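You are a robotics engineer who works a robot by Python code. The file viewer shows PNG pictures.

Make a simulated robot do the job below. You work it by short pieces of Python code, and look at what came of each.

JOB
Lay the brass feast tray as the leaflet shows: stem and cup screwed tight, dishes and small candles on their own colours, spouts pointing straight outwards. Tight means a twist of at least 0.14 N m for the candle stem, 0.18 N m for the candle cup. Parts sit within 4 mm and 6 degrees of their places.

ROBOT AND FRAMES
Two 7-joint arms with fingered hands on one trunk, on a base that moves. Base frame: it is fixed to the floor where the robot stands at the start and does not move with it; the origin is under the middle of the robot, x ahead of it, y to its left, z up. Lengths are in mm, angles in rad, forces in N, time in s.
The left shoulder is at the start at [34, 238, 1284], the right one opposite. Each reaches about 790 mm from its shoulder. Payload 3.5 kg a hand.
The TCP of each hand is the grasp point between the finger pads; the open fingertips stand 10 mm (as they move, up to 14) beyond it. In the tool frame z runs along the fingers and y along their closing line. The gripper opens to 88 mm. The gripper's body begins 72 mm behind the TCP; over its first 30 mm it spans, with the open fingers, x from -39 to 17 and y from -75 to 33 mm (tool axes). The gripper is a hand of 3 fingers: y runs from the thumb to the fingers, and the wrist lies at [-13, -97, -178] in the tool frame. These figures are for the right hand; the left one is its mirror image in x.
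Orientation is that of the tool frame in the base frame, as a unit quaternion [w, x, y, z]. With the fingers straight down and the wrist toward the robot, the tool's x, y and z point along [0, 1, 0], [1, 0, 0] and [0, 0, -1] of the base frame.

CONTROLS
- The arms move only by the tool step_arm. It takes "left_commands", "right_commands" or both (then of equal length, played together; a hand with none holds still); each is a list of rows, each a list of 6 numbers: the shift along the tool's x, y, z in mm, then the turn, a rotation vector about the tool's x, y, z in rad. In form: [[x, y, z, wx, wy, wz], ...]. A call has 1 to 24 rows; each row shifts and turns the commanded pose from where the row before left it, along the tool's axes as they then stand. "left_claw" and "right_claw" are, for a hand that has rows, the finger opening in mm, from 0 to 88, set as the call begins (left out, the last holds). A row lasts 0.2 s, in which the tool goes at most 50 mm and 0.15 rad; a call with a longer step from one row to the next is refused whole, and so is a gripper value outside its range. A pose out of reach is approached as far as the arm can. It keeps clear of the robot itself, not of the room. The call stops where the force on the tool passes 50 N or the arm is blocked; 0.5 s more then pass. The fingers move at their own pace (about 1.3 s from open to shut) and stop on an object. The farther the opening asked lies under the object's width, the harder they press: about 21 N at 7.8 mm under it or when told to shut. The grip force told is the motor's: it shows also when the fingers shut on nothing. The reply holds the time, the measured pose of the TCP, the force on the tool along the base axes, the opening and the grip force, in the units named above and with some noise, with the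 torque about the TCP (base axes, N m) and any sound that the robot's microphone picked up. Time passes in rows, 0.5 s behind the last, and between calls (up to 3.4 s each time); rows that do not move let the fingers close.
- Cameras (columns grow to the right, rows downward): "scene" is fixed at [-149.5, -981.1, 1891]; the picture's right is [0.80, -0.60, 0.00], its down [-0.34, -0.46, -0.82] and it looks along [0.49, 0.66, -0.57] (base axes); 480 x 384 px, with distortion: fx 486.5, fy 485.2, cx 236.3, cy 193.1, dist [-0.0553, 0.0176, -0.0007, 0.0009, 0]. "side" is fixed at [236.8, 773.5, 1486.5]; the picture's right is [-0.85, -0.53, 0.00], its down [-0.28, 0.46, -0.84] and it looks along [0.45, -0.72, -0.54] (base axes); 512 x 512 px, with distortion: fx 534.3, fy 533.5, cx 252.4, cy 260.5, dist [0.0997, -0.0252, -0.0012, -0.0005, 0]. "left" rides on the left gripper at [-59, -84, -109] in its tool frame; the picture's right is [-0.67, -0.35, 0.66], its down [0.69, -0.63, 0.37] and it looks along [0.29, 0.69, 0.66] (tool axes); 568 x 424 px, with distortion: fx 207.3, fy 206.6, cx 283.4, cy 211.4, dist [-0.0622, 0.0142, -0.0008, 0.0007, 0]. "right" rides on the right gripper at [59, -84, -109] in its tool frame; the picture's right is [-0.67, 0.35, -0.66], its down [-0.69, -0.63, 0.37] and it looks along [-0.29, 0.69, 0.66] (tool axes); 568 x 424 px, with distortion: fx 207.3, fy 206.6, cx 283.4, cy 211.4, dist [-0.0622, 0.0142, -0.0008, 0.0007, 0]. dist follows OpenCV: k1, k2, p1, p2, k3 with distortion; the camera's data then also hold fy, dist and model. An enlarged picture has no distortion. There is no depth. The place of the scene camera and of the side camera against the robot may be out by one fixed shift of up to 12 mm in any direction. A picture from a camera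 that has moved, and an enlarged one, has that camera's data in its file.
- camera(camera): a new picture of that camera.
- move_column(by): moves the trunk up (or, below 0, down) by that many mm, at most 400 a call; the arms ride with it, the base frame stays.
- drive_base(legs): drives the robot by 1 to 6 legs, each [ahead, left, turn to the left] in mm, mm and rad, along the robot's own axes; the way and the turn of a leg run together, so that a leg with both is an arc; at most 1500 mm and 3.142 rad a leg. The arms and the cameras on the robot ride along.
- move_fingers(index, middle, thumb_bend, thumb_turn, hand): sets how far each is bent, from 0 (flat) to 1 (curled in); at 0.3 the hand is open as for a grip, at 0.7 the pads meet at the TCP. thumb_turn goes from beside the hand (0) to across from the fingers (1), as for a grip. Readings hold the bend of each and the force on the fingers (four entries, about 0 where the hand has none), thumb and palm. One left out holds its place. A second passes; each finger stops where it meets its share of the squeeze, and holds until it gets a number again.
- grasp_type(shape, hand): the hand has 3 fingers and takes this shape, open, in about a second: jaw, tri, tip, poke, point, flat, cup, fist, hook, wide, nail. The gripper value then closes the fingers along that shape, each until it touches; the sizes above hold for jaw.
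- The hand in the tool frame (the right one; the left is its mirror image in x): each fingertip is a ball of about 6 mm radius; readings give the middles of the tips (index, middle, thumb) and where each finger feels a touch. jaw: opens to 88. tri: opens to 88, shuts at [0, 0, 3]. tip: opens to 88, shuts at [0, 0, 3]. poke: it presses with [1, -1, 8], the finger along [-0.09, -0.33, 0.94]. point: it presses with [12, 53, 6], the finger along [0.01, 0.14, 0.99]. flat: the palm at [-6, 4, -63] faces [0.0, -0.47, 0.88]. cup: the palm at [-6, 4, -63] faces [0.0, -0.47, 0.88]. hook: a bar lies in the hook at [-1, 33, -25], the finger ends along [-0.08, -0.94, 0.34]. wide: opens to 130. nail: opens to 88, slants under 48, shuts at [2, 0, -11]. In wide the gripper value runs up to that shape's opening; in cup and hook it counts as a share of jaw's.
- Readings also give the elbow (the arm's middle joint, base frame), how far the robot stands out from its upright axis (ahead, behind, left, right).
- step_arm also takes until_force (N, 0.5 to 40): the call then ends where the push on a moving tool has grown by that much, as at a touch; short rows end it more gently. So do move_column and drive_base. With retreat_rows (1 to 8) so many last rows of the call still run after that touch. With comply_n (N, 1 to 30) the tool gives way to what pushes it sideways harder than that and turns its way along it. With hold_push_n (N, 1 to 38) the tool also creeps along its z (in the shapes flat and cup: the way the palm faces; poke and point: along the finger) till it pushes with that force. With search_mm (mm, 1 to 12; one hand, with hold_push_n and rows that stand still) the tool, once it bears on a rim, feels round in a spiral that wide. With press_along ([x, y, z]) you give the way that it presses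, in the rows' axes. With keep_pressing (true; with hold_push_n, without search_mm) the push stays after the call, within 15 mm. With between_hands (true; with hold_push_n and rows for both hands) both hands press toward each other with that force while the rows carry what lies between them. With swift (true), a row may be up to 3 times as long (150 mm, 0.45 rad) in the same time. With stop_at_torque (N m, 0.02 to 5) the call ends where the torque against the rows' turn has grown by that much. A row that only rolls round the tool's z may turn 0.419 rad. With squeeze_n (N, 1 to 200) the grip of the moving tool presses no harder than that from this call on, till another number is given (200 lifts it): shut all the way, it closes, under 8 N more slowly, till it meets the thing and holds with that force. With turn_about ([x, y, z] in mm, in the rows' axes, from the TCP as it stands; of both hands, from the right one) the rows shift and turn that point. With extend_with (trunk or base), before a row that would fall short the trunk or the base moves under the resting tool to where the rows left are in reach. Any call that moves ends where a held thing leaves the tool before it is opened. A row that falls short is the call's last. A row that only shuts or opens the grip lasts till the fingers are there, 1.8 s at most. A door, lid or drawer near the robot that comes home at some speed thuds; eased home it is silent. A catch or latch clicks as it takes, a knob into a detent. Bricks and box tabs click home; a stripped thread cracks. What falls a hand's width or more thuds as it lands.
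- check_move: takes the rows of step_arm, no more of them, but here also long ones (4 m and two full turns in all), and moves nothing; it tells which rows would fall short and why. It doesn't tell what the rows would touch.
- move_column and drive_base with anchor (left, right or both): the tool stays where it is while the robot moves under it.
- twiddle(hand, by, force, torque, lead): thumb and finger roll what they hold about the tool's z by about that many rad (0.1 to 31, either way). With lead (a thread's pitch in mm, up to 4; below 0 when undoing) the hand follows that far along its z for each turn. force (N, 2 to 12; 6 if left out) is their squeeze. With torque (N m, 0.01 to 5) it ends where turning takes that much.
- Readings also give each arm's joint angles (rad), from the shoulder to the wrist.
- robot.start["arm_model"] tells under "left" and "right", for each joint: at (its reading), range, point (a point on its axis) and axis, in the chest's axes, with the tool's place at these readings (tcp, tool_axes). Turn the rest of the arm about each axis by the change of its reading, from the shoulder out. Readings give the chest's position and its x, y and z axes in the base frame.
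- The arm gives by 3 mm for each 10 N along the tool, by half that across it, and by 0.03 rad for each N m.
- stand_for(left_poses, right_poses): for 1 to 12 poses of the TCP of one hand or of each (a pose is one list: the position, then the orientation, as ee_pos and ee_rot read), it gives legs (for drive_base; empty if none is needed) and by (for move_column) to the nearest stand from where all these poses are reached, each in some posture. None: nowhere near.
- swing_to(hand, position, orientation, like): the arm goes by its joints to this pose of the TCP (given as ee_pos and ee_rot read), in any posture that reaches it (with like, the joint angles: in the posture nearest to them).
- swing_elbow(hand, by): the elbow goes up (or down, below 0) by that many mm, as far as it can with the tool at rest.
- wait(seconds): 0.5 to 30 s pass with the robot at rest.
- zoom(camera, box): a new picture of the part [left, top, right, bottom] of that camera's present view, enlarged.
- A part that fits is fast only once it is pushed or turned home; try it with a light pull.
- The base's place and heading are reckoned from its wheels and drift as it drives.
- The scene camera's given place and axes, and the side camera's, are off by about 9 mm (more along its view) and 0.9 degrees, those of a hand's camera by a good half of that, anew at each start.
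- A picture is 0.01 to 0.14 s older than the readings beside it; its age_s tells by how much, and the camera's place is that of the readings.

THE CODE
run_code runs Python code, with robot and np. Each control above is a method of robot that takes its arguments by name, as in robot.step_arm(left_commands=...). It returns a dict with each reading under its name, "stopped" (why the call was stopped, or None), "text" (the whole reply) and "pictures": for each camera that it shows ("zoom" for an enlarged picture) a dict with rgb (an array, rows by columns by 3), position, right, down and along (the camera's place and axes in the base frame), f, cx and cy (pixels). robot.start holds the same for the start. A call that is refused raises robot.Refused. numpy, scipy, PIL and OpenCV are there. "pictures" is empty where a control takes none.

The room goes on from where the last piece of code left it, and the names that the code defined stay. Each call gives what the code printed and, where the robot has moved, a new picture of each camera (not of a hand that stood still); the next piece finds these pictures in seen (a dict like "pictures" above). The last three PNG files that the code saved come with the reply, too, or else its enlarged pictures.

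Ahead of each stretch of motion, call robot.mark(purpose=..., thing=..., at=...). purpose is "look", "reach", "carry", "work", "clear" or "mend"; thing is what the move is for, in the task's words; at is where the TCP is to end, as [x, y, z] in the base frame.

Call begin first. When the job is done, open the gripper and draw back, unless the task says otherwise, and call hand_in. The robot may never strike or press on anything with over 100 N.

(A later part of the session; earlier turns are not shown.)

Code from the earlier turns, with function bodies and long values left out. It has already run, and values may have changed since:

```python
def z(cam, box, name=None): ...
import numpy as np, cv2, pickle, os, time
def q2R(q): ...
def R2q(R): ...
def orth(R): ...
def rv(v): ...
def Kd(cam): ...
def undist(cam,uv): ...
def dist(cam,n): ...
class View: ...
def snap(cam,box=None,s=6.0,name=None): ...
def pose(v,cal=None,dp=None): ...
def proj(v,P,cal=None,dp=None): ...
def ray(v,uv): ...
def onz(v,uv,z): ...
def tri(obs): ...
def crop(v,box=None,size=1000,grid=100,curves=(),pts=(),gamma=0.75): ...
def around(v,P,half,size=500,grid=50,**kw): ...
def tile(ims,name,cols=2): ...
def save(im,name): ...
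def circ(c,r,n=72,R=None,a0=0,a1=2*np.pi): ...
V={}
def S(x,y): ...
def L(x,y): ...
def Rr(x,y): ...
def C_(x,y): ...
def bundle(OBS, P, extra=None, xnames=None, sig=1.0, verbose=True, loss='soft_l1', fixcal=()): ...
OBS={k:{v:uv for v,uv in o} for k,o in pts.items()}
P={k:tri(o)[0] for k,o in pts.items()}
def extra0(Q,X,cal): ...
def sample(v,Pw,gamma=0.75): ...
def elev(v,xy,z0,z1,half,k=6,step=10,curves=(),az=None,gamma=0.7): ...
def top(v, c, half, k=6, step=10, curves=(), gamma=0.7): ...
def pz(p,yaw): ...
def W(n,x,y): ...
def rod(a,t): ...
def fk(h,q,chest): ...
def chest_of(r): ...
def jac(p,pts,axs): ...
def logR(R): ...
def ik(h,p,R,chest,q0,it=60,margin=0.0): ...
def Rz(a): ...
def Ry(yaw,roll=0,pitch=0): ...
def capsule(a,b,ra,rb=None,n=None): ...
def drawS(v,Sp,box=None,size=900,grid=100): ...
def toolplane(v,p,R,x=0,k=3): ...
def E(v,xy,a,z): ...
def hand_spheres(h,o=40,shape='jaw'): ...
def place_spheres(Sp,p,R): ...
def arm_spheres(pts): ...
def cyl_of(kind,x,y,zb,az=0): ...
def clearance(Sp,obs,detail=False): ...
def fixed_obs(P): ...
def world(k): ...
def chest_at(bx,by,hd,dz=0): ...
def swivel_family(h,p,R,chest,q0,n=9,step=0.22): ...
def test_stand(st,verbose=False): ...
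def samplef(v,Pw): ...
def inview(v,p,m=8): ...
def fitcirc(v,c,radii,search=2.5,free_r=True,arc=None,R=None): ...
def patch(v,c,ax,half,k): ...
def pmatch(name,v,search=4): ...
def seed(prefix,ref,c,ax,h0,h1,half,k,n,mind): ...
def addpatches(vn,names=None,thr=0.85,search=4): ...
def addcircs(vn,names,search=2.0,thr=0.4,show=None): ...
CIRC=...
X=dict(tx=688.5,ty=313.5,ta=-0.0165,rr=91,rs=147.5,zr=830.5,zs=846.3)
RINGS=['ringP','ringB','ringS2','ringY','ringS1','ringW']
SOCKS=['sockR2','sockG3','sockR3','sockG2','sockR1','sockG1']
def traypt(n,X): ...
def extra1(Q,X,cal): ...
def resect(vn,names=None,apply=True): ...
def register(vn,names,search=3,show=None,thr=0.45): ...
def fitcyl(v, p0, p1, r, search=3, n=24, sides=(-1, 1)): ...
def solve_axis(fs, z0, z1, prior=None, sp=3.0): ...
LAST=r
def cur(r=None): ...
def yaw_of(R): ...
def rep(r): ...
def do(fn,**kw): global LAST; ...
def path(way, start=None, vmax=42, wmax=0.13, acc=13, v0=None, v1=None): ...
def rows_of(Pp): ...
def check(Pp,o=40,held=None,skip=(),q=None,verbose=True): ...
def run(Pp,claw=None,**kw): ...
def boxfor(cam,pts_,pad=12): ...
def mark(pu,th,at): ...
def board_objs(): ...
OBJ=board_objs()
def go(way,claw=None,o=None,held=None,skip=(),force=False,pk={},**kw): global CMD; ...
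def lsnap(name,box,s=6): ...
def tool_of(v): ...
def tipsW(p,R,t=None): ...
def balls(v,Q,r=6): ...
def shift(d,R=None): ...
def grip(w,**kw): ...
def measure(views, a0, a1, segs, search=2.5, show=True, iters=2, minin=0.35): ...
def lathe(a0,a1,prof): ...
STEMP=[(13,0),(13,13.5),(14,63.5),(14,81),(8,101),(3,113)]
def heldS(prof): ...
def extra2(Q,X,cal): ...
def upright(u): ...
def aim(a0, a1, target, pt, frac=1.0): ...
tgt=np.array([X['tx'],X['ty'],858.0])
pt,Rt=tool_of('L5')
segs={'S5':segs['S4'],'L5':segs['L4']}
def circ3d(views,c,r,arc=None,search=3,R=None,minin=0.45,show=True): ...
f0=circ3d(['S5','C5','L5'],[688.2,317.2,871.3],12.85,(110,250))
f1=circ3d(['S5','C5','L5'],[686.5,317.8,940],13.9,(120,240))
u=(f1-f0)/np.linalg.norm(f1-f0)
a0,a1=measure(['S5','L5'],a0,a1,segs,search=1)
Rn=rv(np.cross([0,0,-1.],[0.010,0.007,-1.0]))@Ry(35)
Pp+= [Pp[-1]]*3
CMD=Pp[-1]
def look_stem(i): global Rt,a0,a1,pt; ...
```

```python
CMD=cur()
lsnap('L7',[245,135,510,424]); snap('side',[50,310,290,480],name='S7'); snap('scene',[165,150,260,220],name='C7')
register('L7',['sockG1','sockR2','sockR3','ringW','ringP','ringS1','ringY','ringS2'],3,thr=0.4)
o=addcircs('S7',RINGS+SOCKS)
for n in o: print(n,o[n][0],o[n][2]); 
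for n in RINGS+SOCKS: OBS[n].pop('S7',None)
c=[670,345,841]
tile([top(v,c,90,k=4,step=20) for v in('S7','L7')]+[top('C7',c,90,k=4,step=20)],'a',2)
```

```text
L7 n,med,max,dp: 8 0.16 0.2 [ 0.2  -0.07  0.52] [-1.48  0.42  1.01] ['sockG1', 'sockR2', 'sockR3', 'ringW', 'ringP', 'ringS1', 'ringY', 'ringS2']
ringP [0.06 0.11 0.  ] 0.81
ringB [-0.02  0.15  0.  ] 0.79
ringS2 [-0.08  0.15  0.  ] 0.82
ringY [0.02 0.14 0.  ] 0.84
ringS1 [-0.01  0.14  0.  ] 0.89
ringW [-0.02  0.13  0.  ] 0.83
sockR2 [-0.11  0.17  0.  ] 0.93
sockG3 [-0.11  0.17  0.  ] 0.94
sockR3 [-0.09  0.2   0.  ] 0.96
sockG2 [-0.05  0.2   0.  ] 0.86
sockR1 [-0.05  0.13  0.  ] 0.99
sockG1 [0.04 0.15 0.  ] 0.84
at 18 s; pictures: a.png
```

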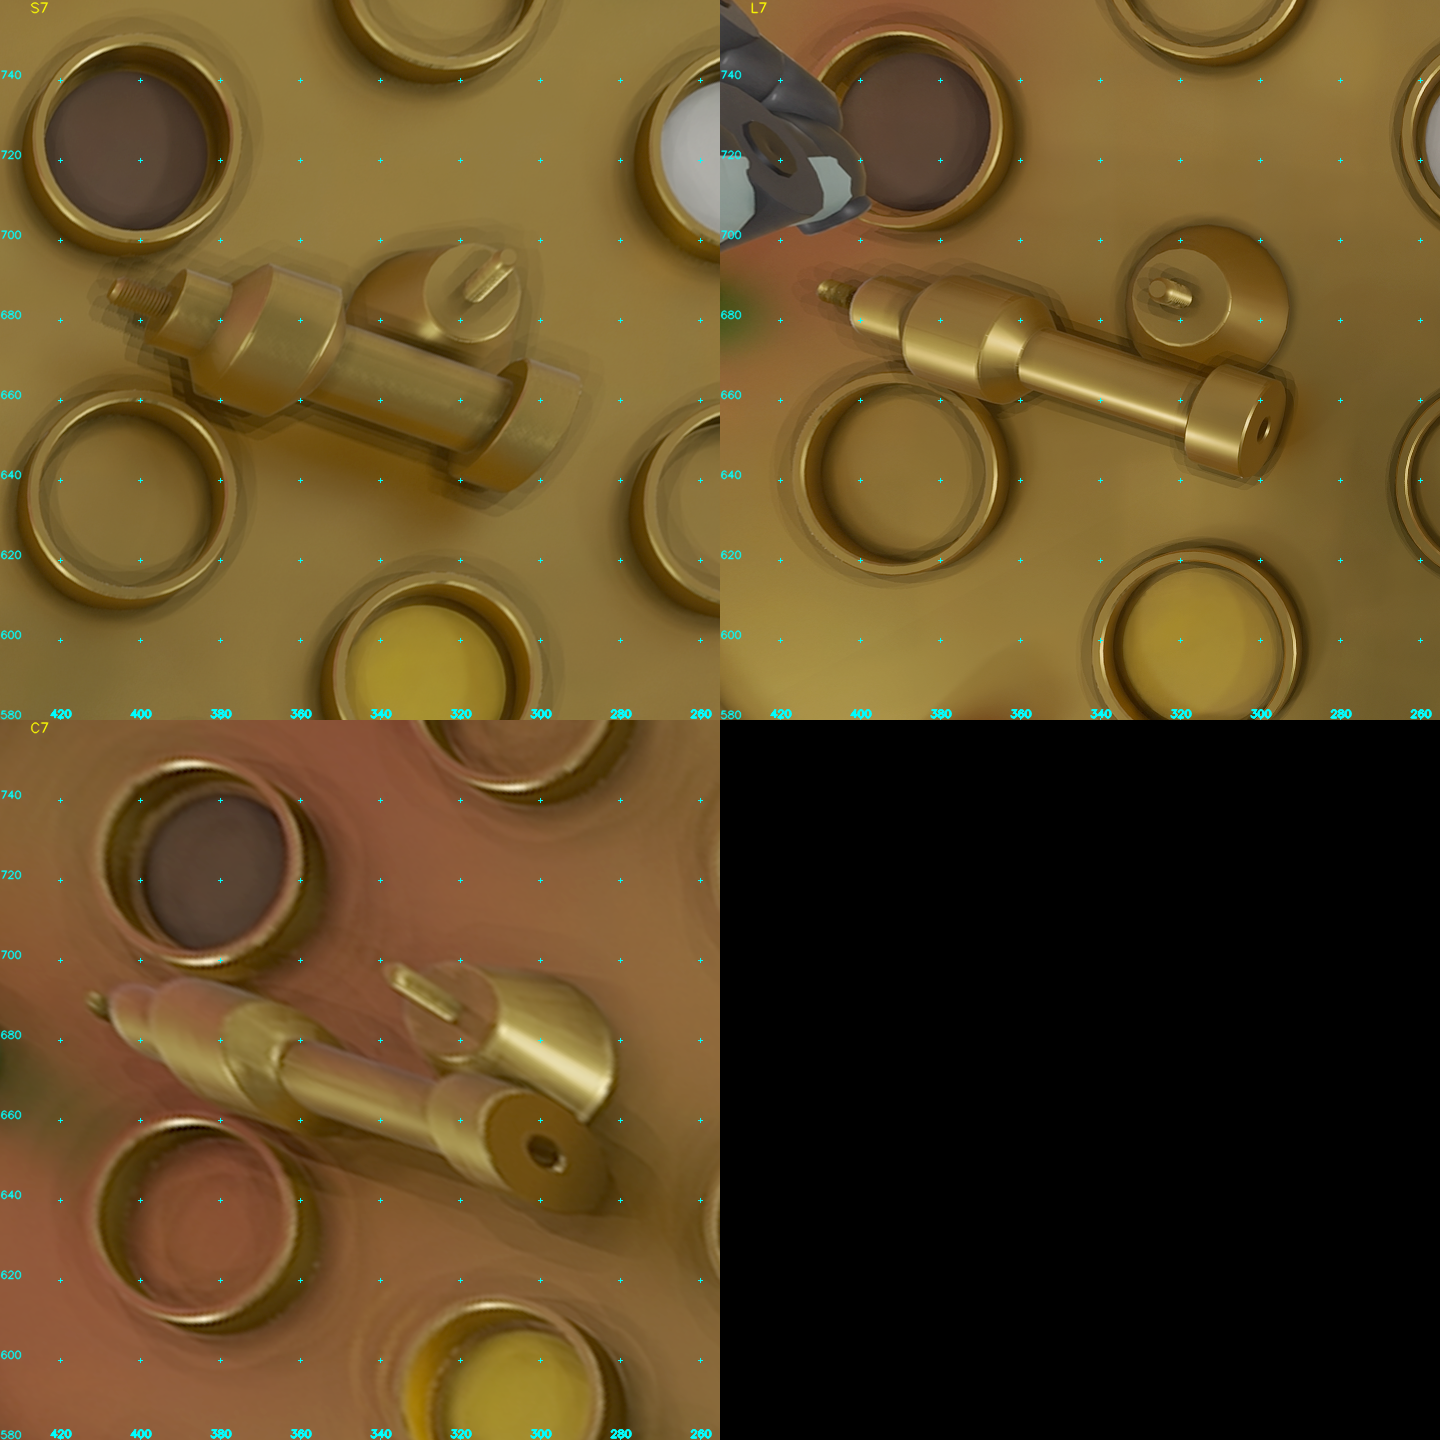

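```python
def axis_general(views,a0,a1,segs,search=3,iters=3,minin=0.45,show=True):
    a0=np.array(a0,float); a1=np.array(a1,float); Ln=np.linalg.norm(a1-a0); p0,p1=a0.copy(),a1.copy()
    for it in range(iters):
        u=(a1-a0)/np.linalg.norm(a1-a0); A=[];b=[]
        for v in views:
            for sg in (segs[v] if isinstance(segs,dict) else segs):
                h0,h1,r_=sg[:3]; f=fitcyl(v,a0+u*h0,a0+u*h1,r_,search if it==0 else 1.0,sides=sg[3] if len(sg)>3 else (-1,1))
                if f is None: continue
                good=f['inl']>minin and abs(f['dr'])<0.3
                if it==iters-1 and show: print('  ',v,sg,'off',f['off'],'dr %.2f inl %.2f'%(f['dr'],f['inl']),'' if good else 'X')
                if good:
                    w=f['inl']**2/max(0.1,0.6*f['mmpx'])
                    for q,h in((f['q0'],h0),(f['q1'],h1)): t=h/Ln; A.append(w*np.r_[f['e']*(1-t),f['e']*t]); b.append(w*f['e']@q)
        A=np.array(A+list(np.eye(6)/3)); b=np.array(b+list(np.r_[p0,p1]/3)); w=np.ones(len(b))
        for _ in range(5):
            x=np.linalg.lstsq(A*w[:,None],b*w,rcond=None)[0]; e=A@x-b; w=1/np.sqrt(1+(e/1.5)**2)
        a0,a1=x[:3],x[3:]; a1=a0+(a1-a0)/np.linalg.norm(a1-a0)*Ln
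    if show: print('   axis',a0,a1,'dir',(a1-a0)/Ln*1000)
    return a0,a1
u=np.array([35.5,109.5,1.5]); u/=np.linalg.norm(u); a0=np.array([652.5,299.5,840.5])
a0,a1=axis_general(['S7','L7'],a0,a0+101*u,[(66,79,13.9),(22,52,7.9),(2,11,12.9)])
u=(a1-a0)/101; e=np.cross(u,[0,0,1]); e/=np.linalg.norm(e); Ru=np.c_[e,np.cross(u,e),u]
f=circ3d(['L7','C7'],a0,[12.9],R=Ru); print(f-a0,(f-a0)@u); print(fitcirc('L7',f,[3.3],1,R=Ru)[1],fitcirc('C7',f,[3.3],1,R=Ru)[1])
a0=a0+u*((f-a0)@u); a1=a0+101*u; SA0,SU=a0.copy(),u.copy()
tile([top(v,[670,355,841],70,k=5,step=0,curves=lathe(a0,a1,STEMP)) for v in('S7','L7')],'a',2)
azs=np.degrees(np.arctan2(u[1],u[0])); print('az',azs)
OBJ['rings']=[(P[n][0]+25*np.cos(a),P[n][1]+25*np.sin(a),1.7,827,833.2) for n in RINGS for a in np.linspace(0,6.28,40)]
OBJ['boss']=[(X['tx'],X['ty'],r_,827,z_) for r_,z_ in((22,830),(19,835),(15.5,840),(12,843.6),(3,855.5))]
OBJ['rim']=[(X['tx']+179*np.cos(a),X['ty']+179*np.sin(a),4,827,848) for a in np.linspace(0,6.28,120)]
c=chest_of(LAST); q=np.array(LAST['left_joint angles'])
for roll in(-45,-50,-55):
    R=Ry(azs-90,roll); p=a0+72*u-R@[2,0,5]
    Pp=path([(p+[0,0,70],R,30),(p,R)],start=CMD); print(roll,p); ok,w,q1=check(Pp,44)
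    print(robot.check_move(left_commands=rows_of(Pp))['text'])
    for y1 in(20,0,-20):
        R2=Ry(y1,roll+90); p2=np.array([X['tx'],X['ty'],860+72])-R2@[2,0,5]
        P2=path([(p+[0,0,60],R,30),(p2+[0,0,30],R2,20),(p2,R2)],start=(p,R)); ok,w,q2=check(P2,28,q=q1)
```

```text
S7 (66, 79, 13.9) off [ 0.05 -0.03] dr 0.22 inl 1.00 
   S7 (22, 52, 7.9) off [-0.01  0.  ] dr 0.20 inl 1.00 
   S7 (2, 11, 12.9) off [ 0.01 -0.01] dr 0.19 inl 0.96 
   L7 (66, 79, 13.9) off [-0.02  0.  ] dr 0.17 inl 0.77 
   L7 (22, 52, 7.9) off [0.02 0.04] dr 0.13 inl 0.94 
   L7 (2, 11, 12.9) off [0.03 0.02] dr 0.12 inl 0.98 
   axis [652.57 299.5  839.34] [683.54 395.61 841.56] dir [306.72 951.55  22.  ]
   circ [np.float64(12.9)] [652.88 300.49 838.69] [('L7', 0.04, 0.57), ('C7', 0.38, 0.48)]
[ 0.31  0.98 -0.64] 1.0183141721411137
[3.3] [3.26]
az 72.13389326082071
-45 [675.61 371.   845.89]
rows 14 ik True {'hand': (1.8, 'rings', 'row14', 54), 'arm': (41.9, 'pot', 'row13', 0), 'held': (999,)} end elbow [ 394.57  387.53 1060.85] q [-0.26  0.66  0.95  0.83  2.14 -1.69 -0.24]
every row is in reach
left fingertips at the last pose, as now bent (base frame): [[677.0, 366.0, 845.0], [683.0, 405.0, 870.0], [672.0, 371.0, 843.0]]
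rows 18 ik True {'hand': (2.9, 'rings', 'row0', 55), 'arm': (41.9, 'pot', 'row1', 0), 'held': (999,)} end elbow [ 421.5   361.94 1053.8 ] q [-0.17  0.72  0.16  1.86  0.73 -2.46  1.58]
rows 17 ik True {'hand': (2.9, 'rings', 'row0', 55), 'arm': (41.9, 'pot', 'row1', 0), 'held': (999,)} end elbow [ 366.73  377.91 1042.88] q [-0.33  0.61  0.25  2.03  0.35 -1.97  1.01]
rows 17 ik True {'hand': (2.9, 'rings', 'row0', 55), 'arm': (41.9, 'pot', 'row1', 0), 'held': (999,)} end elbow [ 300.61  368.5  1026.11] q [-0.44  0.4   0.43  2.13  0.2  -1.45  0.38]
-50 [675.74 371.41 845.69]
rows 14 ik True {'hand': (0.7, 'rings', 'row14', 54), 'arm': (33.8, 'pot', 'row13', 0), 'held': (999,)} end elbow [ 416.64  384.46 1069.31] q [-0.21  0.72  0.96  0.64  2.21 -1.78 -0.26]
every row is in reach
left fingertips at the last pose, as now bent (base frame): [[677.0, 367.0, 845.0], [684.0, 407.0, 867.0], [672.0, 371.0, 843.0]]
rows 18 ik True {'hand': (2.0, 'rings', 'row0', 54), 'arm': (33.8, 'pot', 'row1', 0), 'held': (999,)} end elbow [ 417.52  373.58 1060.61] q [-0.21  0.75  0.19  1.9   0.77 -2.4   1.6 ]
rows 17 ik True {'hand': (2.0, 'rings', 'row0', 54), 'arm': (33.8, 'pot', 'row1', 0), 'held': (999,)} end elbow [ 362.74  384.24 1046.64] q [-0.36  0.61  0.3   2.05  0.42 -1.92  1.01]
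rows 17 ik True {'hand': (2.0, 'rings', 'row0', 54), 'arm': (33.8, 'pot', 'row1', 0), 'held': (999,)} end elbow [ 301.89  371.15 1027.91] q [-0.45  0.41  0.48  2.14  0.32 -1.45  0.36]
-55 [675.87 371.79 845.45]
rows 15 ik True {'hand': (-0.2, 'rings', 'row15', 54), 'arm': (26.9, 'pot', 'row13', 0), 'held': (999,)} end elbow [ 454.5   379.21 1090.55] q [-0.11  0.83  0.97  0.33  2.27 -1.89 -0.33]
every row is in reach
left fingertips at the last pose, as now bent (base frame): [[678.0, 367.0, 845.0], [685.0, 409.0, 863.0], [672.0, 371.0, 843.0]]
rows 18 ik True {'hand': (0.6, 'rings', 'row0', 54), 'arm': (26.7, 'pot', 'row1', 0), 'held': (999,)} end elbow [ 410.53  382.6  1064.41] q [-0.25  0.75  0.23  1.94  0.78 -2.32  1.58]
rows 17 ik True {'hand': (0.6, 'rings', 'row0', 54), 'arm': (26.7, 'pot', 'row1', 0), 'held': (999,)} end elbow [ 356.86  387.92 1048.  ] q [-0.38  0.61  0.36  2.07  0.48 -1.87  0.99]
rows 17 ik True {'hand': (0.6, 'rings', 'row0', 54), 'arm': (26.7, 'pot', 'row1', 0), 'held': (999,)} end elbow [ 302.85  371.49 1028.16] q [-0.44  0.41  0.54  2.14  0.45 -1.46  0.34]
at 18 s; pictures: scene, side, a.png
```

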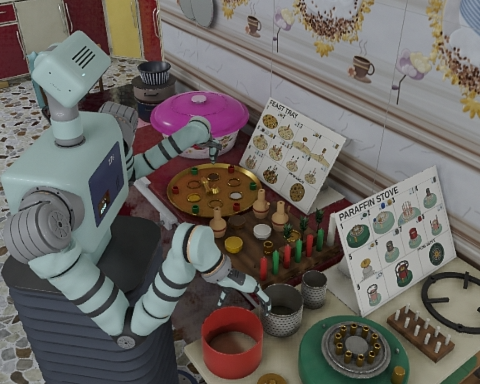

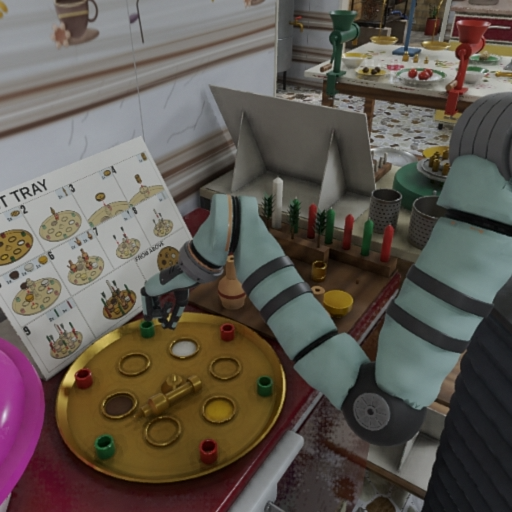

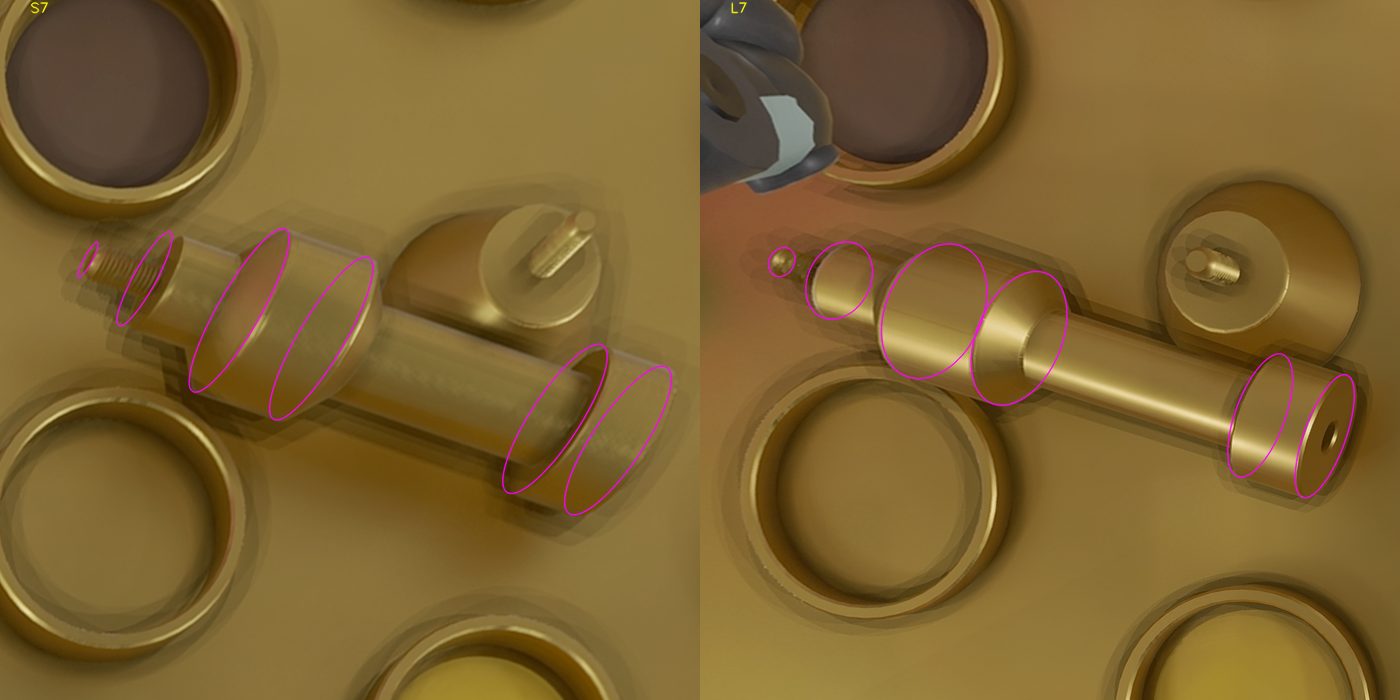

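```python
KN=np.array([674.4,367.5,841.7]); Rg=Ry(azs-90,-45); pg=KN+[0,0,0.5]-Rg@[2,0,4.5]
mark('mend','candle stem',pg)
do('grasp_type',shape='jaw',hand='left'); CMD=(np.array([685.0,319.0,957.3]),cur()[1])
go([(pg+[0,0,70],Rg,30),(pg+[0,0,30],Rg)],claw=42,o=44,squeeze_n=200)
lsnap('L8',[230,100,568,424]); snap('side',[70,330,215,440],name='S8'); snap('scene',[175,150,255,214],name='C8')
sh=[]
register('L8',['sockG1','sockR1','sockG2','sockR3','ringW','ringP','ringS1','ringY','ringS2','boss'],3,sh,thr=0.4)
pt,Rt=tool_of('L8'); print('tool',pt,Rt[:,2]*1000,'read',cur()[0],'cmd',CMD[0])
tile([around(v,pt+[0,0,-15],55,size=520,grid=0,curves=balls(v,tipsW(pt,Rt))+lathe(SA0+[0,-0.7,0.8],SA0+101*SU+[0,-0.7,0.8],STEMP)) for v in('L8','S8','C8')],'a',3)
```

```text
t 19.1 stop: None | p [684.7 319.8 957. ] yaw 34.8 zaxis [  12.73   11.4  -999.85] | F [-0.9, -0.2, 0.3] T [0.01, 0.02, -0.01] | open 79.8 grip 0.0 [0.1, 0.0, 0.1, 0.0, 0.0, 0.0]
   tips [[-5.0, 46.5, 2.9], [8.6, 46.0, 3.5], [-0.5, -46.0, 3.7]] elbow [343.7, 344.6, 1017.6] q [-0.279, 0.414, 0.714, 2.117, 0.735, -2.014, 1.463] chest [106.7, 50.2, 1277.0]
rows 13 ik True {'hand': (31.7, 'rings', 'row13', 57), 'arm': (43.7, 'pot', 'row13', 0), 'held': (999,)} end elbow [ 376.96  397.93 1063.  ] q [-0.33  0.65  0.95  1.    2.16 -1.68 -0.12]
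t 22.3 stop: None | p [673.6 369.1 875.5] yaw -17.8 zaxis [-217.34 -671.   -708.89] | F [0.0, 0.3, 0.4] T [-0.02, 0.04, -0.01] | open 41.7 grip 0.0 [0.0, 0.0, 0.0, 0.0, 0.0, 0.0]
   tips [[-4.5, 26.9, 3.2], [9.6, 26.7, 2.8], [-0.3, -27.6, 1.9]] elbow [375.6, 395.0, 1062.3] q [-0.326, 0.641, 0.969, 1.009, 2.154, -1.696, -0.11] chest [106.7, 50.9, 1277.0]
   !! left joints allow a turn about the tool's z of: [0.349, -2.793]
   err [-1.34 -0.08 -1.3 ] [3.06 1.28 0.75]
L8 n,med,max,dp: 14 0.38 1.0 [ 2.29 -2.01 -1.4 ] [-0.36  2.93 -0.13] ['sockG1', 'sockR1', 'sockG2', 'ringW', 'ringP', 'ringS1', 'ringY', 'ringS2', 'boss']
tool [676.21 367.54 874.57] [-219.94 -671.42 -707.68] read [673.6 369.1 875.5] cmd [674.94 369.18 876.8 ]
at 22 s; pictures: scene, left, side, a.png
```

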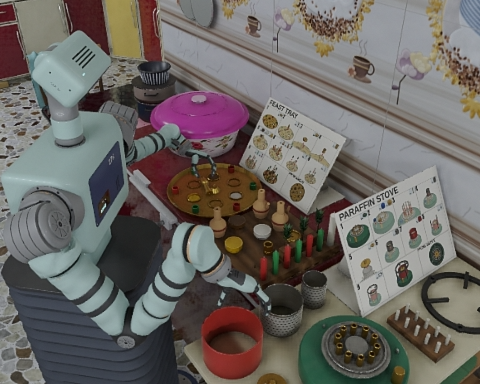

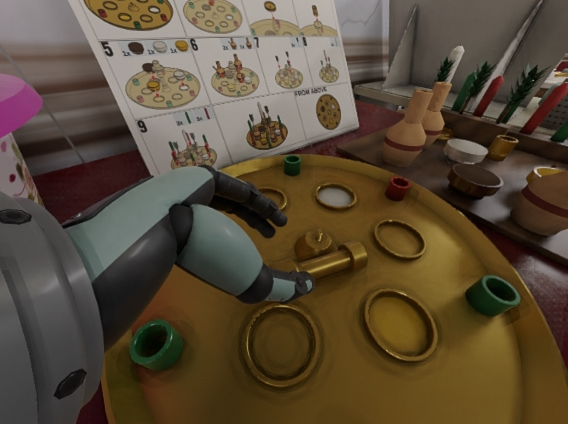

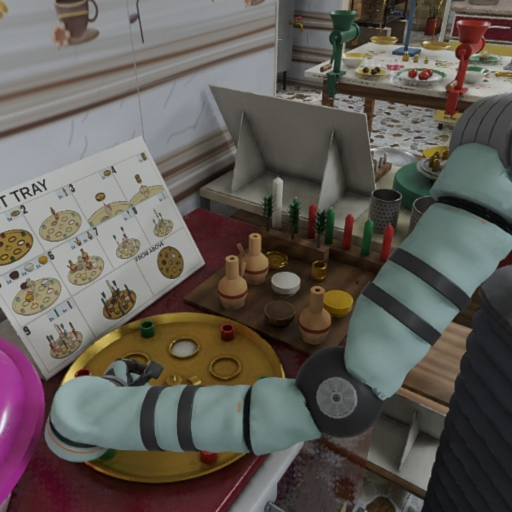

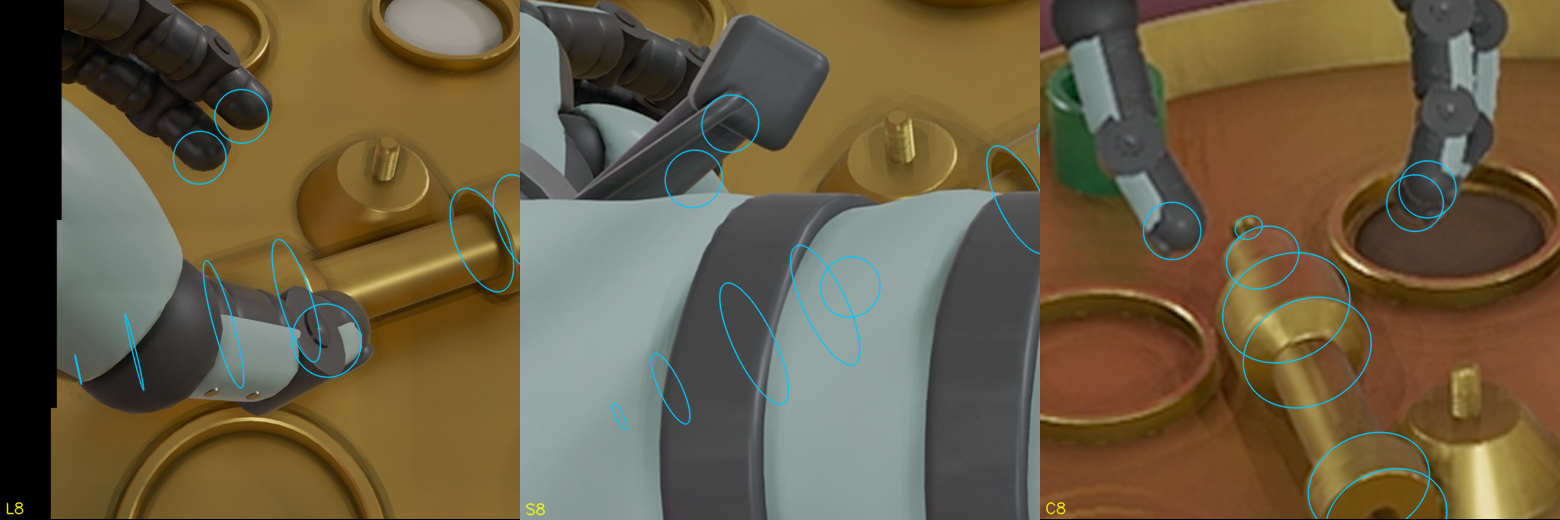

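```python
lsnap('L8b',[110,0,470,200])
V['L8b'].dp=V['L8'].dp.copy(); V['L8b'].C0=V['L8'].C0.copy(); V['L8b'].R0=V['L8'].R0.copy()
def merge(a,b):
    # carry observations of view b (same camera pose) into view a
    A,B=V[a],V[b]
    for n in OBS:
        if b in OBS[n]:
            o=OBS[n].pop(b); OBS[n][a]=((o[0]-B.cx)/B.f*A.f+A.cx,(o[1]-B.cy)/B.f*A.f+A.cy,o[2])
print(addpatches('L8b'),addcircs('L8b',['dW','dB'],3)); merge('L8','L8b')
for n in OBS:
    for v in('L6',): OBS[n].pop(v,None)
# tighter weights for the edge and patch fits
for n in OBS:
    for v in OBS[n]:
        o=OBS[n][v]
        if o[2]>=2.4 and n not in CIRC: OBS[n][v]=(o[0],o[1],4.0)
sd=bundle(OBS,P,extra2,X); print(X,P['boss'])
pt,Rt=tool_of('L8'); print('tool',pt,Rt[:,2]*1000,'read',cur()[0],'cmd',CMD[0])
a0,a1=axis_general(['L8','C8'],SA0+[0,-0.7,0.8],SA0+101*SU+[0,-0.7,0.8],{'L8':[(18,50,8),(2,11,13)],'C8':[(66,79,14),(22,52,8),(2,11,13)]})
tile([around(v,pt+[0,-15,-25],60,size=700,grid=0,curves=balls(v,tipsW(pt,Rt))+lathe(a0,a1,STEMP)) for v in('L8','C8')],'a',3)
```

```text
26 {'dW': (array([-0.08, -0.49,  0.  ]), array([29.24]), np.float64(0.52), np.True_)}
cost 31.6 n 1100
scene [14.66 -0.7  17.75] [ -6.3  -20.05  -7.5 ] sd [1.61 1.56 2.69] [0.7  0.93 0.74]
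side [-2.73  7.95  2.88] [ -6.51 -15.6  -10.81] sd [1.01 1.24 1.53] [0.54 0.92 0.63]
left [ 0.14 -0.56  1.18] [-5.4   5.13 -0.23] sd [0.85 0.98 0.72] [0.7  0.71 0.74]
right [ 0.07 -0.13 -0.06] [-0.32  0.86 -0.97] sd [2.77 3.28 2.75] [4.07 2.6  4.1 ]
C0 58 rms 0.53 dp [-0. -0. -0.] [-0.  0. -0.] []
C2 1 rms 0.43 dp [0. 0. 0.] [ 0. -0.  0.] []
L0 60 rms 1.09 dp [-3.2   4.74  0.3 ] [ 1.65 -0.1  11.24] []
L1 25 rms 1.06 dp [ 0.29  0.81 -0.15] [-0.21 -0.45 -0.11] []
L1b 12 rms 0.15 dp [-1.12  0.52 -0.71] [-0.43  1.58  1.07] []
L2 17 rms 0.24 dp [ 0.06 -0.11 -0.08] [-0.31 -0.02 -0.62] []
L3 9 rms 0.26 dp [ 0.02 -0.68  0.08] [ 0.12 -0.44 -0.31] []
L4 17 rms 0.19 dp [ 0.21  0.44 -0.13] [ 0.44  0.86 -0.55] []
L5 8 rms 0.28 dp [-0.44 -0.08  0.16] [-0.23  0.71 -0.38] []
L7 8 rms 0.24 dp [0.17 0.07 0.27] [-0.19 -0.17  0.66] []
L8 36 rms 0.32 dp [ 0.42 -0.41 -0.5 ] [-0.65  0.27  0.94] []
R0 39 rms 1.05 dp [4.62 4.3  0.  ] [-0.08 -0.01  5.5 ] []
S0 70 rms 0.91 dp [-0. -0.  0.] [-0. -0. -0.] []
S2 1 rms 0.29 dp [ 0.  0. -0.] [0. 0. 0.] []
{'tx': np.float64(684.8812928641001), 'ty': np.float64(320.9659087255812), 'ta': np.float64(-0.011478925709670643), 'rr': np.float64(90.18171293623601), 'rs': np.float64(147.28854232703836), 'zr': np.float64(832.3523457351305), 'zs': np.float64(848.4905692370381)} [684.86 320.96 842.77]
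tool [674.72 369.18 875.67] [-217.34 -671.86 -708.07] read [673.6 369.1 875.5] cmd [674.94 369.18 876.8 ]
   L8 (18, 50, 8) off [ 0.07 -0.03] dr 0.12 inl 0.98 
   L8 (2, 11, 13) off [ 0.02 -0.39] dr -0.25 inl 0.81 
   C8 (66, 79, 14) off [-0.2   0.15] dr 0.06 inl 0.94 
   C8 (22, 52, 8) off [0.19 0.07] dr 0.13 inl 0.79 
   C8 (2, 11, 13) off [ 0.47 -0.14] dr -0.10 inl 0.85 
   axis [651.63 300.22 837.22] [681.67 396.57 841.03] dir [297.43 954.    37.65]
at 22 s; pictures: a.png
```

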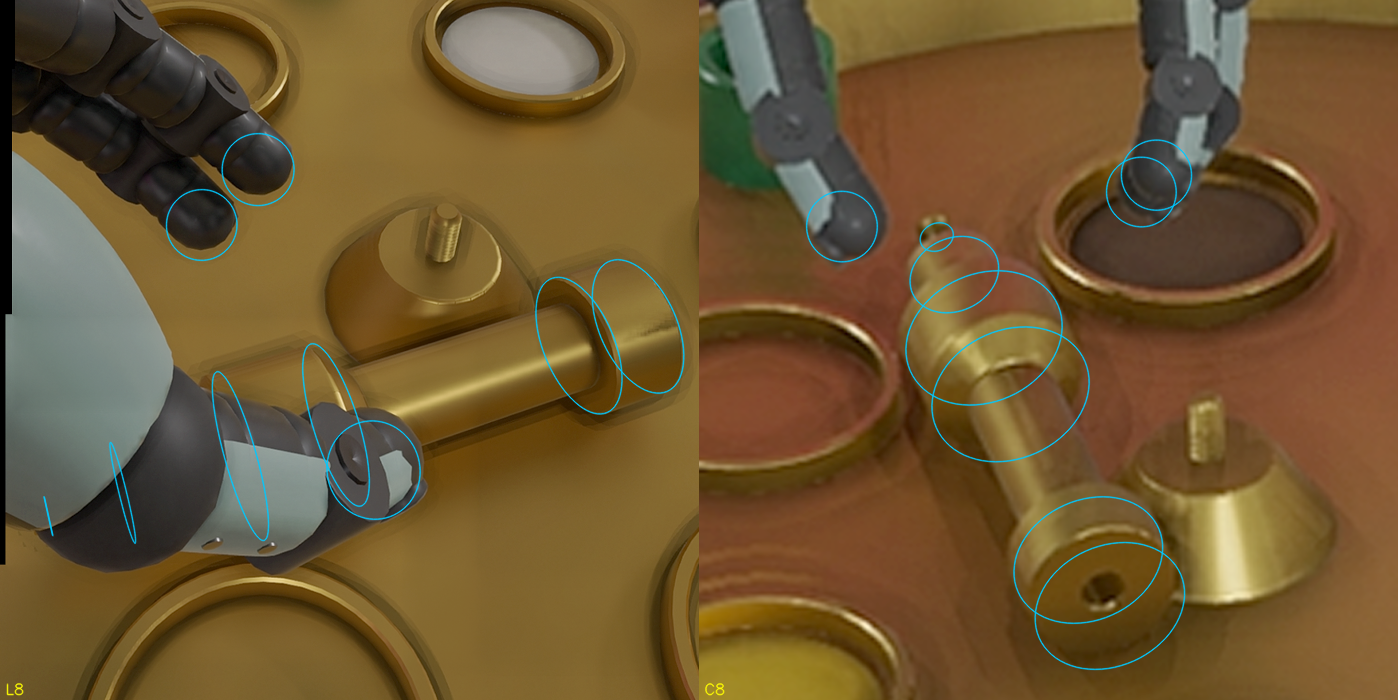

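```python
OBJ['rings']=[(P[n][0]+25*np.cos(a),P[n][1]+25*np.sin(a),1.7,827,X['zr']) for n in RINGS for a in np.linspace(0,6.28,40)]
mark('mend','candle stem',[673.5,370.5,845.4])
go([shift([-1.2,1.3,-30.3])],o=42,until_force=5,force=True)
if not LAST['stopped']: grip(0)
lsnap('L9',[230,150,420,400]); snap('scene',[175,150,255,214],name='C9')
register('L9',['sockG1','sockR1','ringW','ringS1','ringY','ringS2','boss'],3,thr=0.4)
pt,Rt=tool_of('L9'); print('tool',pt,Rt[:,2]*1000,'read',cur()[0],'cmd',CMD[0])
a0=np.array([652.2,302.5,839.3]); u=np.array([.2974,.954,.02]); a1=a0+101*u
tile([around(v,pt+[0,-15,0],60,size=700,grid=0,curves=balls(v,tipsW(pt,Rt))+lathe(a0,a1,STEMP)) for v in('L9','C9')],'a',3)
```

```text
rows 3 ik True {'hand': (4.8, 'rings', 'row3', 54), 'arm': (43.6, 'pot', 'row1', 0), 'held': (999,)} end elbow [ 391.51  386.84 1058.31] q [-0.26  0.65  0.97  0.85  2.12 -1.69 -0.23]
t 23.9 stop: None | p [673.3 369.6 845.1] yaw -17.6 zaxis [-215.17 -672.63 -708.  ] | F [0.6, -0.9, -0.2] T [-0.01, 0.0, -0.02] | open 41.7 grip 0.1 [0.0, 0.0, 0.0, 0.1, 0.1, 0.0]
   tips [[-4.5, 26.9, 3.2], [9.6, 26.7, 2.8], [-0.3, -27.6, 1.9]] elbow [392.2, 382.9, 1060.7] q [-0.267, 0.651, 0.967, 0.852, 2.128, -1.693, -0.229] chest [107.0, 50.9, 1277.0]
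   !! left joints allow a turn about the tool's z of: [0.175, -2.618]
   err [-0.44 -0.88 -1.4 ] [1.74 1.26 3.95]
t 25.4 stop: None | p [673.1 369.5 845.6] yaw -17.6 zaxis [-216.23 -673.86 -706.51] | F [-0.4, -0.1, 2.1] T [-0.02, 0.03, 0.01] | open 21.5 grip 15.0 [7.8, 4.0, 0.0, 0.1, 11.9, 0.1]
   tips [[-4.7, 12.6, 3.1], [9.9, 13.9, 2.4], [0.2, -21.4, 1.8]] elbow [392.0, 385.4, 1060.7] q [-0.269, 0.651, 0.967, 0.855, 2.126, -1.691, -0.225] chest [106.6, 50.8, 1277.0]
    left_mean force: [0.13, -0.1, 0.29]
    left_touch: [[-3.9, 8.6, 4.3], [9.4, 9.1, 3.0], [0.5, -17.1, 3.1]]
   !! left joints allow a turn about the tool's z of: [0.175, -2.618]
L9 n,med,max,dp: 6 0.24 0.6 [ 1.88  0.76 -0.13] [ 0.63  0.49 -1.35] ['sockR1', 'ringW', 'ringS1', 'ringY', 'ringS2', 'boss']
tool [674.66 370.44 845.74] [-218.48 -671.57 -708.  ] read [673.1 369.5 845.6] cmd [673.74 370.48 846.5 ]
at 25 s; pictures: scene, left, side, a.png
```

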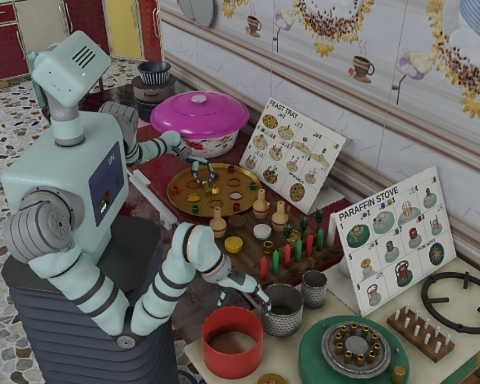

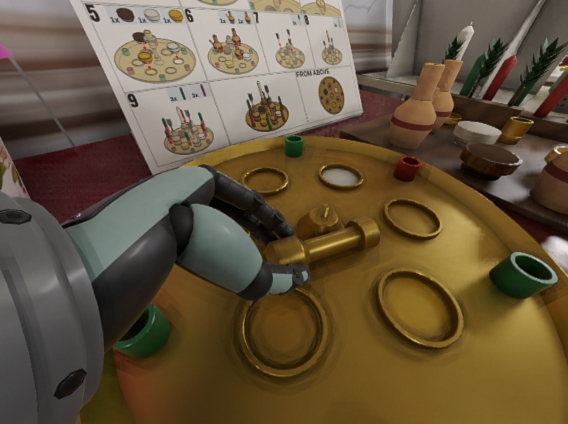

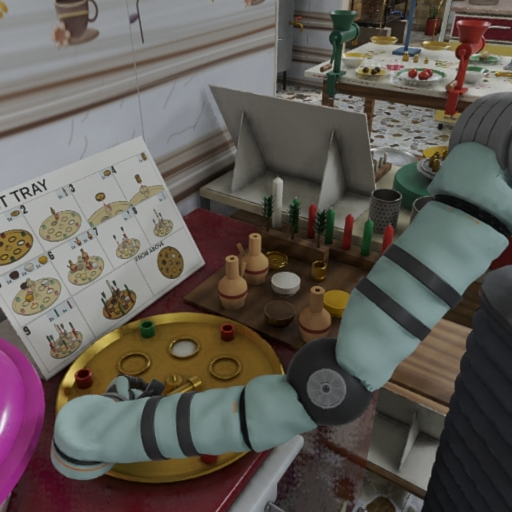

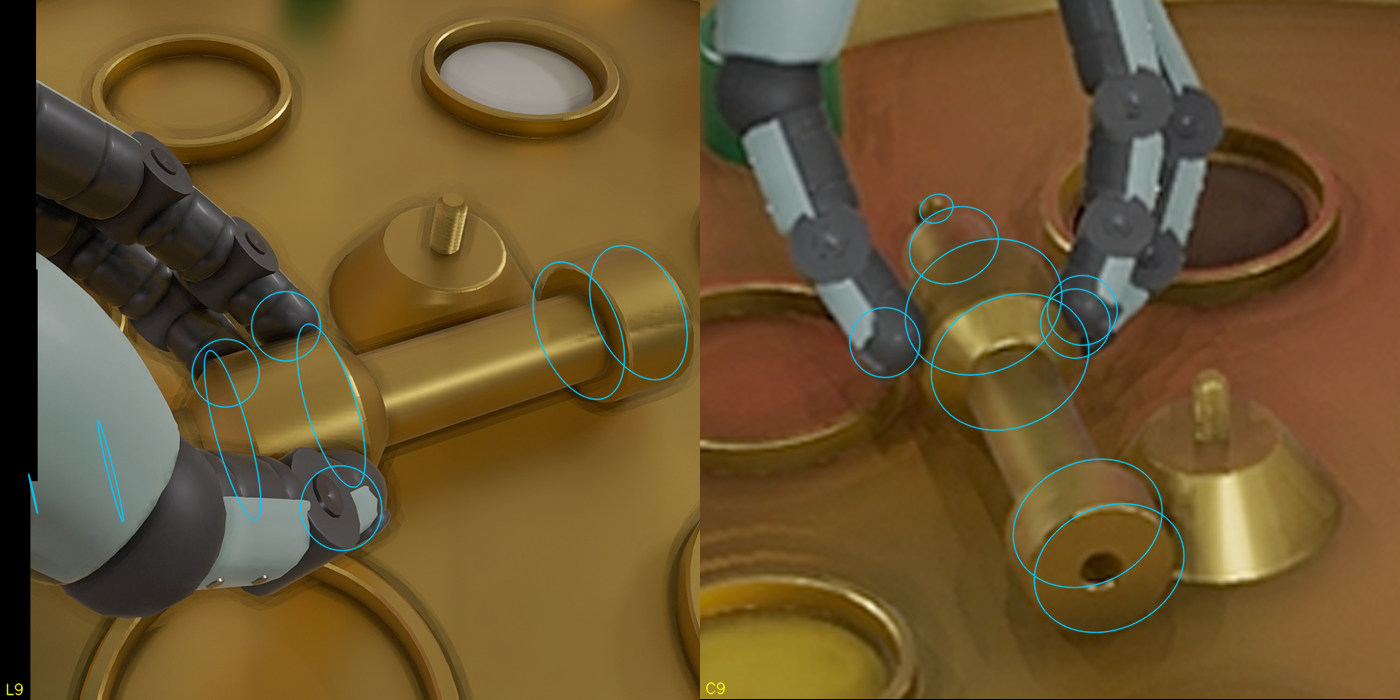

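```python
mark('mend','candle stem',[673.5,370.5,875])
go([shift([0,0,28])],o=24,force=True,pk=dict(vmax=10,acc=4))
lsnap('L10',[230,150,420,400]); snap('scene',[175,140,255,204],name='C10')
register('L10',['sockG1','sockR1','ringW','ringS1','ringY','ringS2','boss'],3,thr=0.4)
pt,Rt=tool_of('L10'); print('tool',pt,Rt[:,2]*1000,'read',cur()[0],'cmd',CMD[0])
a0=np.array([651.5,301.5,839.3+28]); u=np.array([.2974,.954,.02]); a1=a0+101*u
tile([around(v,pt+[0,-15,0],70,size=700,grid=0,curves=balls(v,tipsW(pt,Rt))+lathe(a0,a1,STEMP)) for v in('L10','C10')],'a',3)
```

```text
rows 5 ik True {'hand': (6.0, 'rings', 'row0', 18), 'arm': (43.7, 'pot', 'row0', 0), 'held': (999,)} end elbow [ 377.51  396.6  1061.43] q [-0.32  0.64  0.97  0.99  2.15 -1.7  -0.12]
t 26.7 stop: None | p [674.5 370.4 873.7] yaw -17.8 zaxis [-218.4  -672.23 -707.39] | F [-0.1, -1.2, -2.3] T [0.03, -0.02, 0.02] | open 16.7 grip 20.9 [9.8, 7.1, 0.0, 0.1, 16.7, 0.0]
   tips [[-4.6, 9.5, 2.8], [8.9, 14.0, 2.5], [1.4, -20.6, 2.2]] elbow [377.7, 398.7, 1059.6] q [-0.332, 0.639, 0.967, 1.007, 2.155, -1.693, -0.117] chest [105.3, 50.6, 1278.0]
    left_touch: [[-4.6, 7.3, 4.0], [8.7, 10.4, 3.5], [1.7, -16.3, 3.0]]
   !! left joints allow a turn about the tool's z of: [0.349, -2.793]
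   err [ 0.76 -0.08 -0.8 ] [1.52 3.39 1.39]
L10 n,med,max,dp: 7 0.21 0.6 [-0.16 -0.28 -0.24] [ 0.73  0.99 -0.29] ['sockG1', 'sockR1', 'ringW', 'ringS1', 'ringY', 'ringS2', 'boss']
tool [673.64 370.81 873.68] [-217.33 -670.71 -709.16] read [674.5 370.4 873.7] cmd [673.74 370.48 874.5 ]
at 27 s; pictures: scene, left, side, a.png
```

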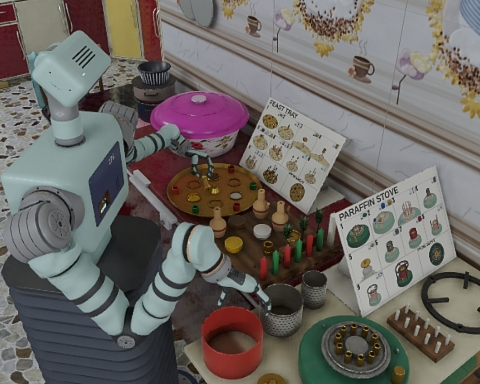

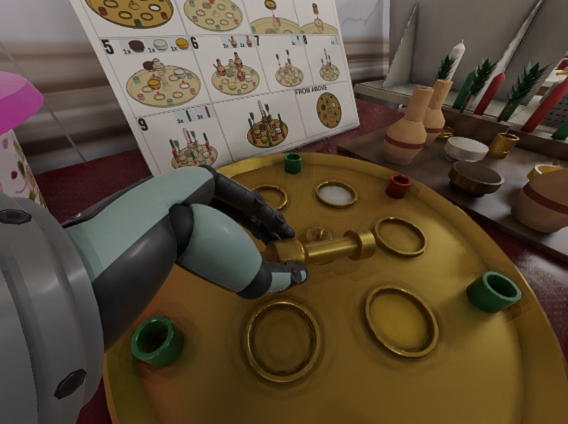

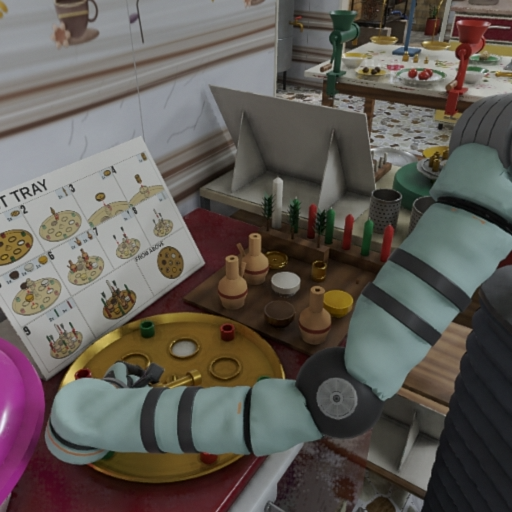

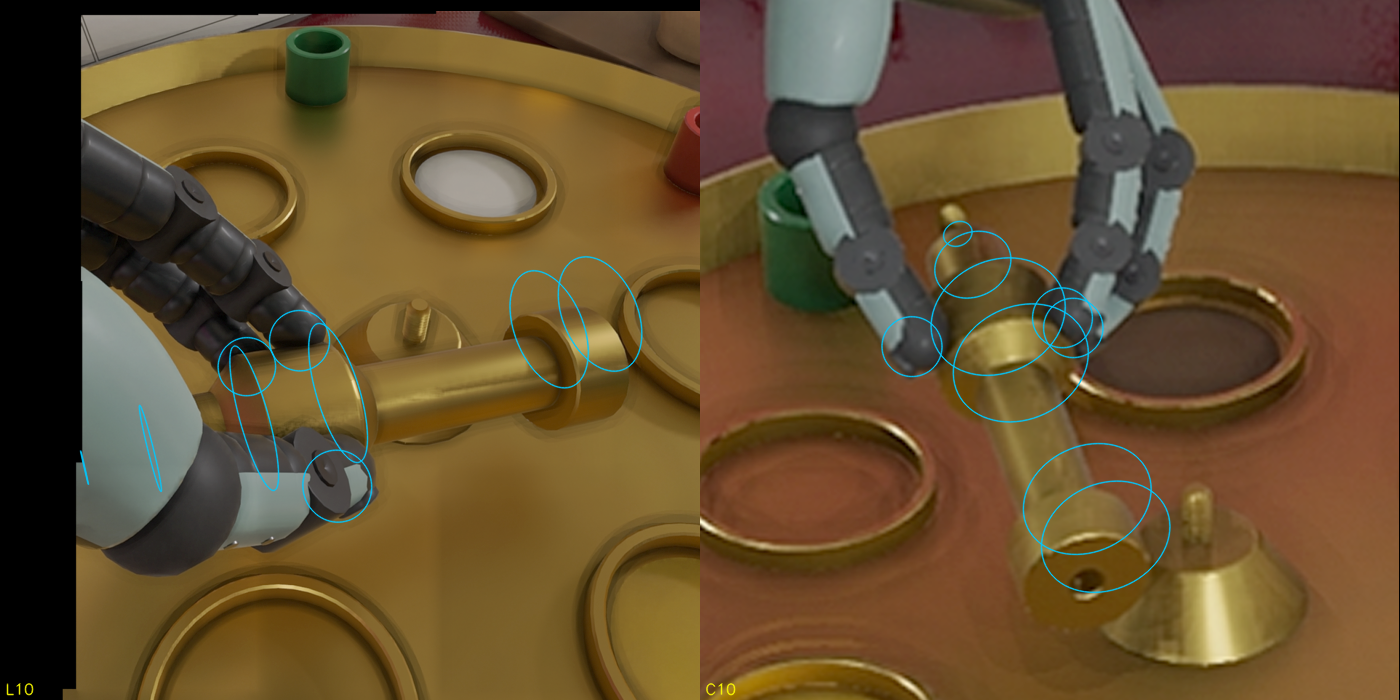

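```python
k0=np.array([671.5,371.5,868.0]); u=np.array([.29,.94,.17]); u/=np.linalg.norm(u); a0=k0-71*u
e=np.cross(u,[0,0,1]); e/=np.linalg.norm(e); Ru=np.c_[e,np.cross(u,e),u]
a0,a1=axis_general(['L10','C10'],a0,a0+101*u,{'L10':[(18,52,8),(2,11,13)],'C10':[(22,52,8),(2,11,13),(84,98,8)]},search=4)
u=(a1-a0)/101
f=fitcirc('C10',a0,[3.3,13],4,R=Ru); print(f)
print('in tool',(a0-pt)@Rt,u@Rt)
for t_ in tipsW(pt,Rt):
    d=t_-a0; h=d@u; rad=d-h*u; print('h %.1f r %.1f'%(h,np.linalg.norm(rad)),'angle above equator %.0f'%np.degrees(np.arctan2(abs(rad@np.cross(e,u))*np.sign(rad[2]),abs(rad@e))))
tile([around(v,pt+[0,-15,0],70,size=700,grid=0,curves=balls(v,tipsW(pt,Rt))+lathe(a0,a1,STEMP)) for v in('L10','C10')],'a',3)
```

```text
L10 (18, 52, 8) off [ 0.04 -0.02] dr -0.06 inl 0.85 
   L10 (2, 11, 13) off [-0.1  0.1] dr -0.05 inl 0.73 
   C10 (22, 52, 8) off [-0.04  0.02] dr 0.27 inl 0.88 
   C10 (2, 11, 13) off [-1.16  0.88] dr 0.03 inl 0.56 
   C10 (84, 98, 8) off [ 1.01 -2.01] dr 0.51 inl 0.60 X
   axis [649.01 305.24 855.56] [680.07 399.79 872.81] dir [307.57 936.06 170.84]
(array([648.95, 305.22, 855.76]), array([ 3.18, 13.05]), np.float64(0.6))
in tool [-36.82  -3.4   62.18] [ 0.58  0.01 -0.82]
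h 67.2 r 14.8 angle above equator 33
h 75.2 r 17.1 angle above equator -9
h 70.9 r 18.0 angle above equator 11
at 27 s; pictures: a.png
```

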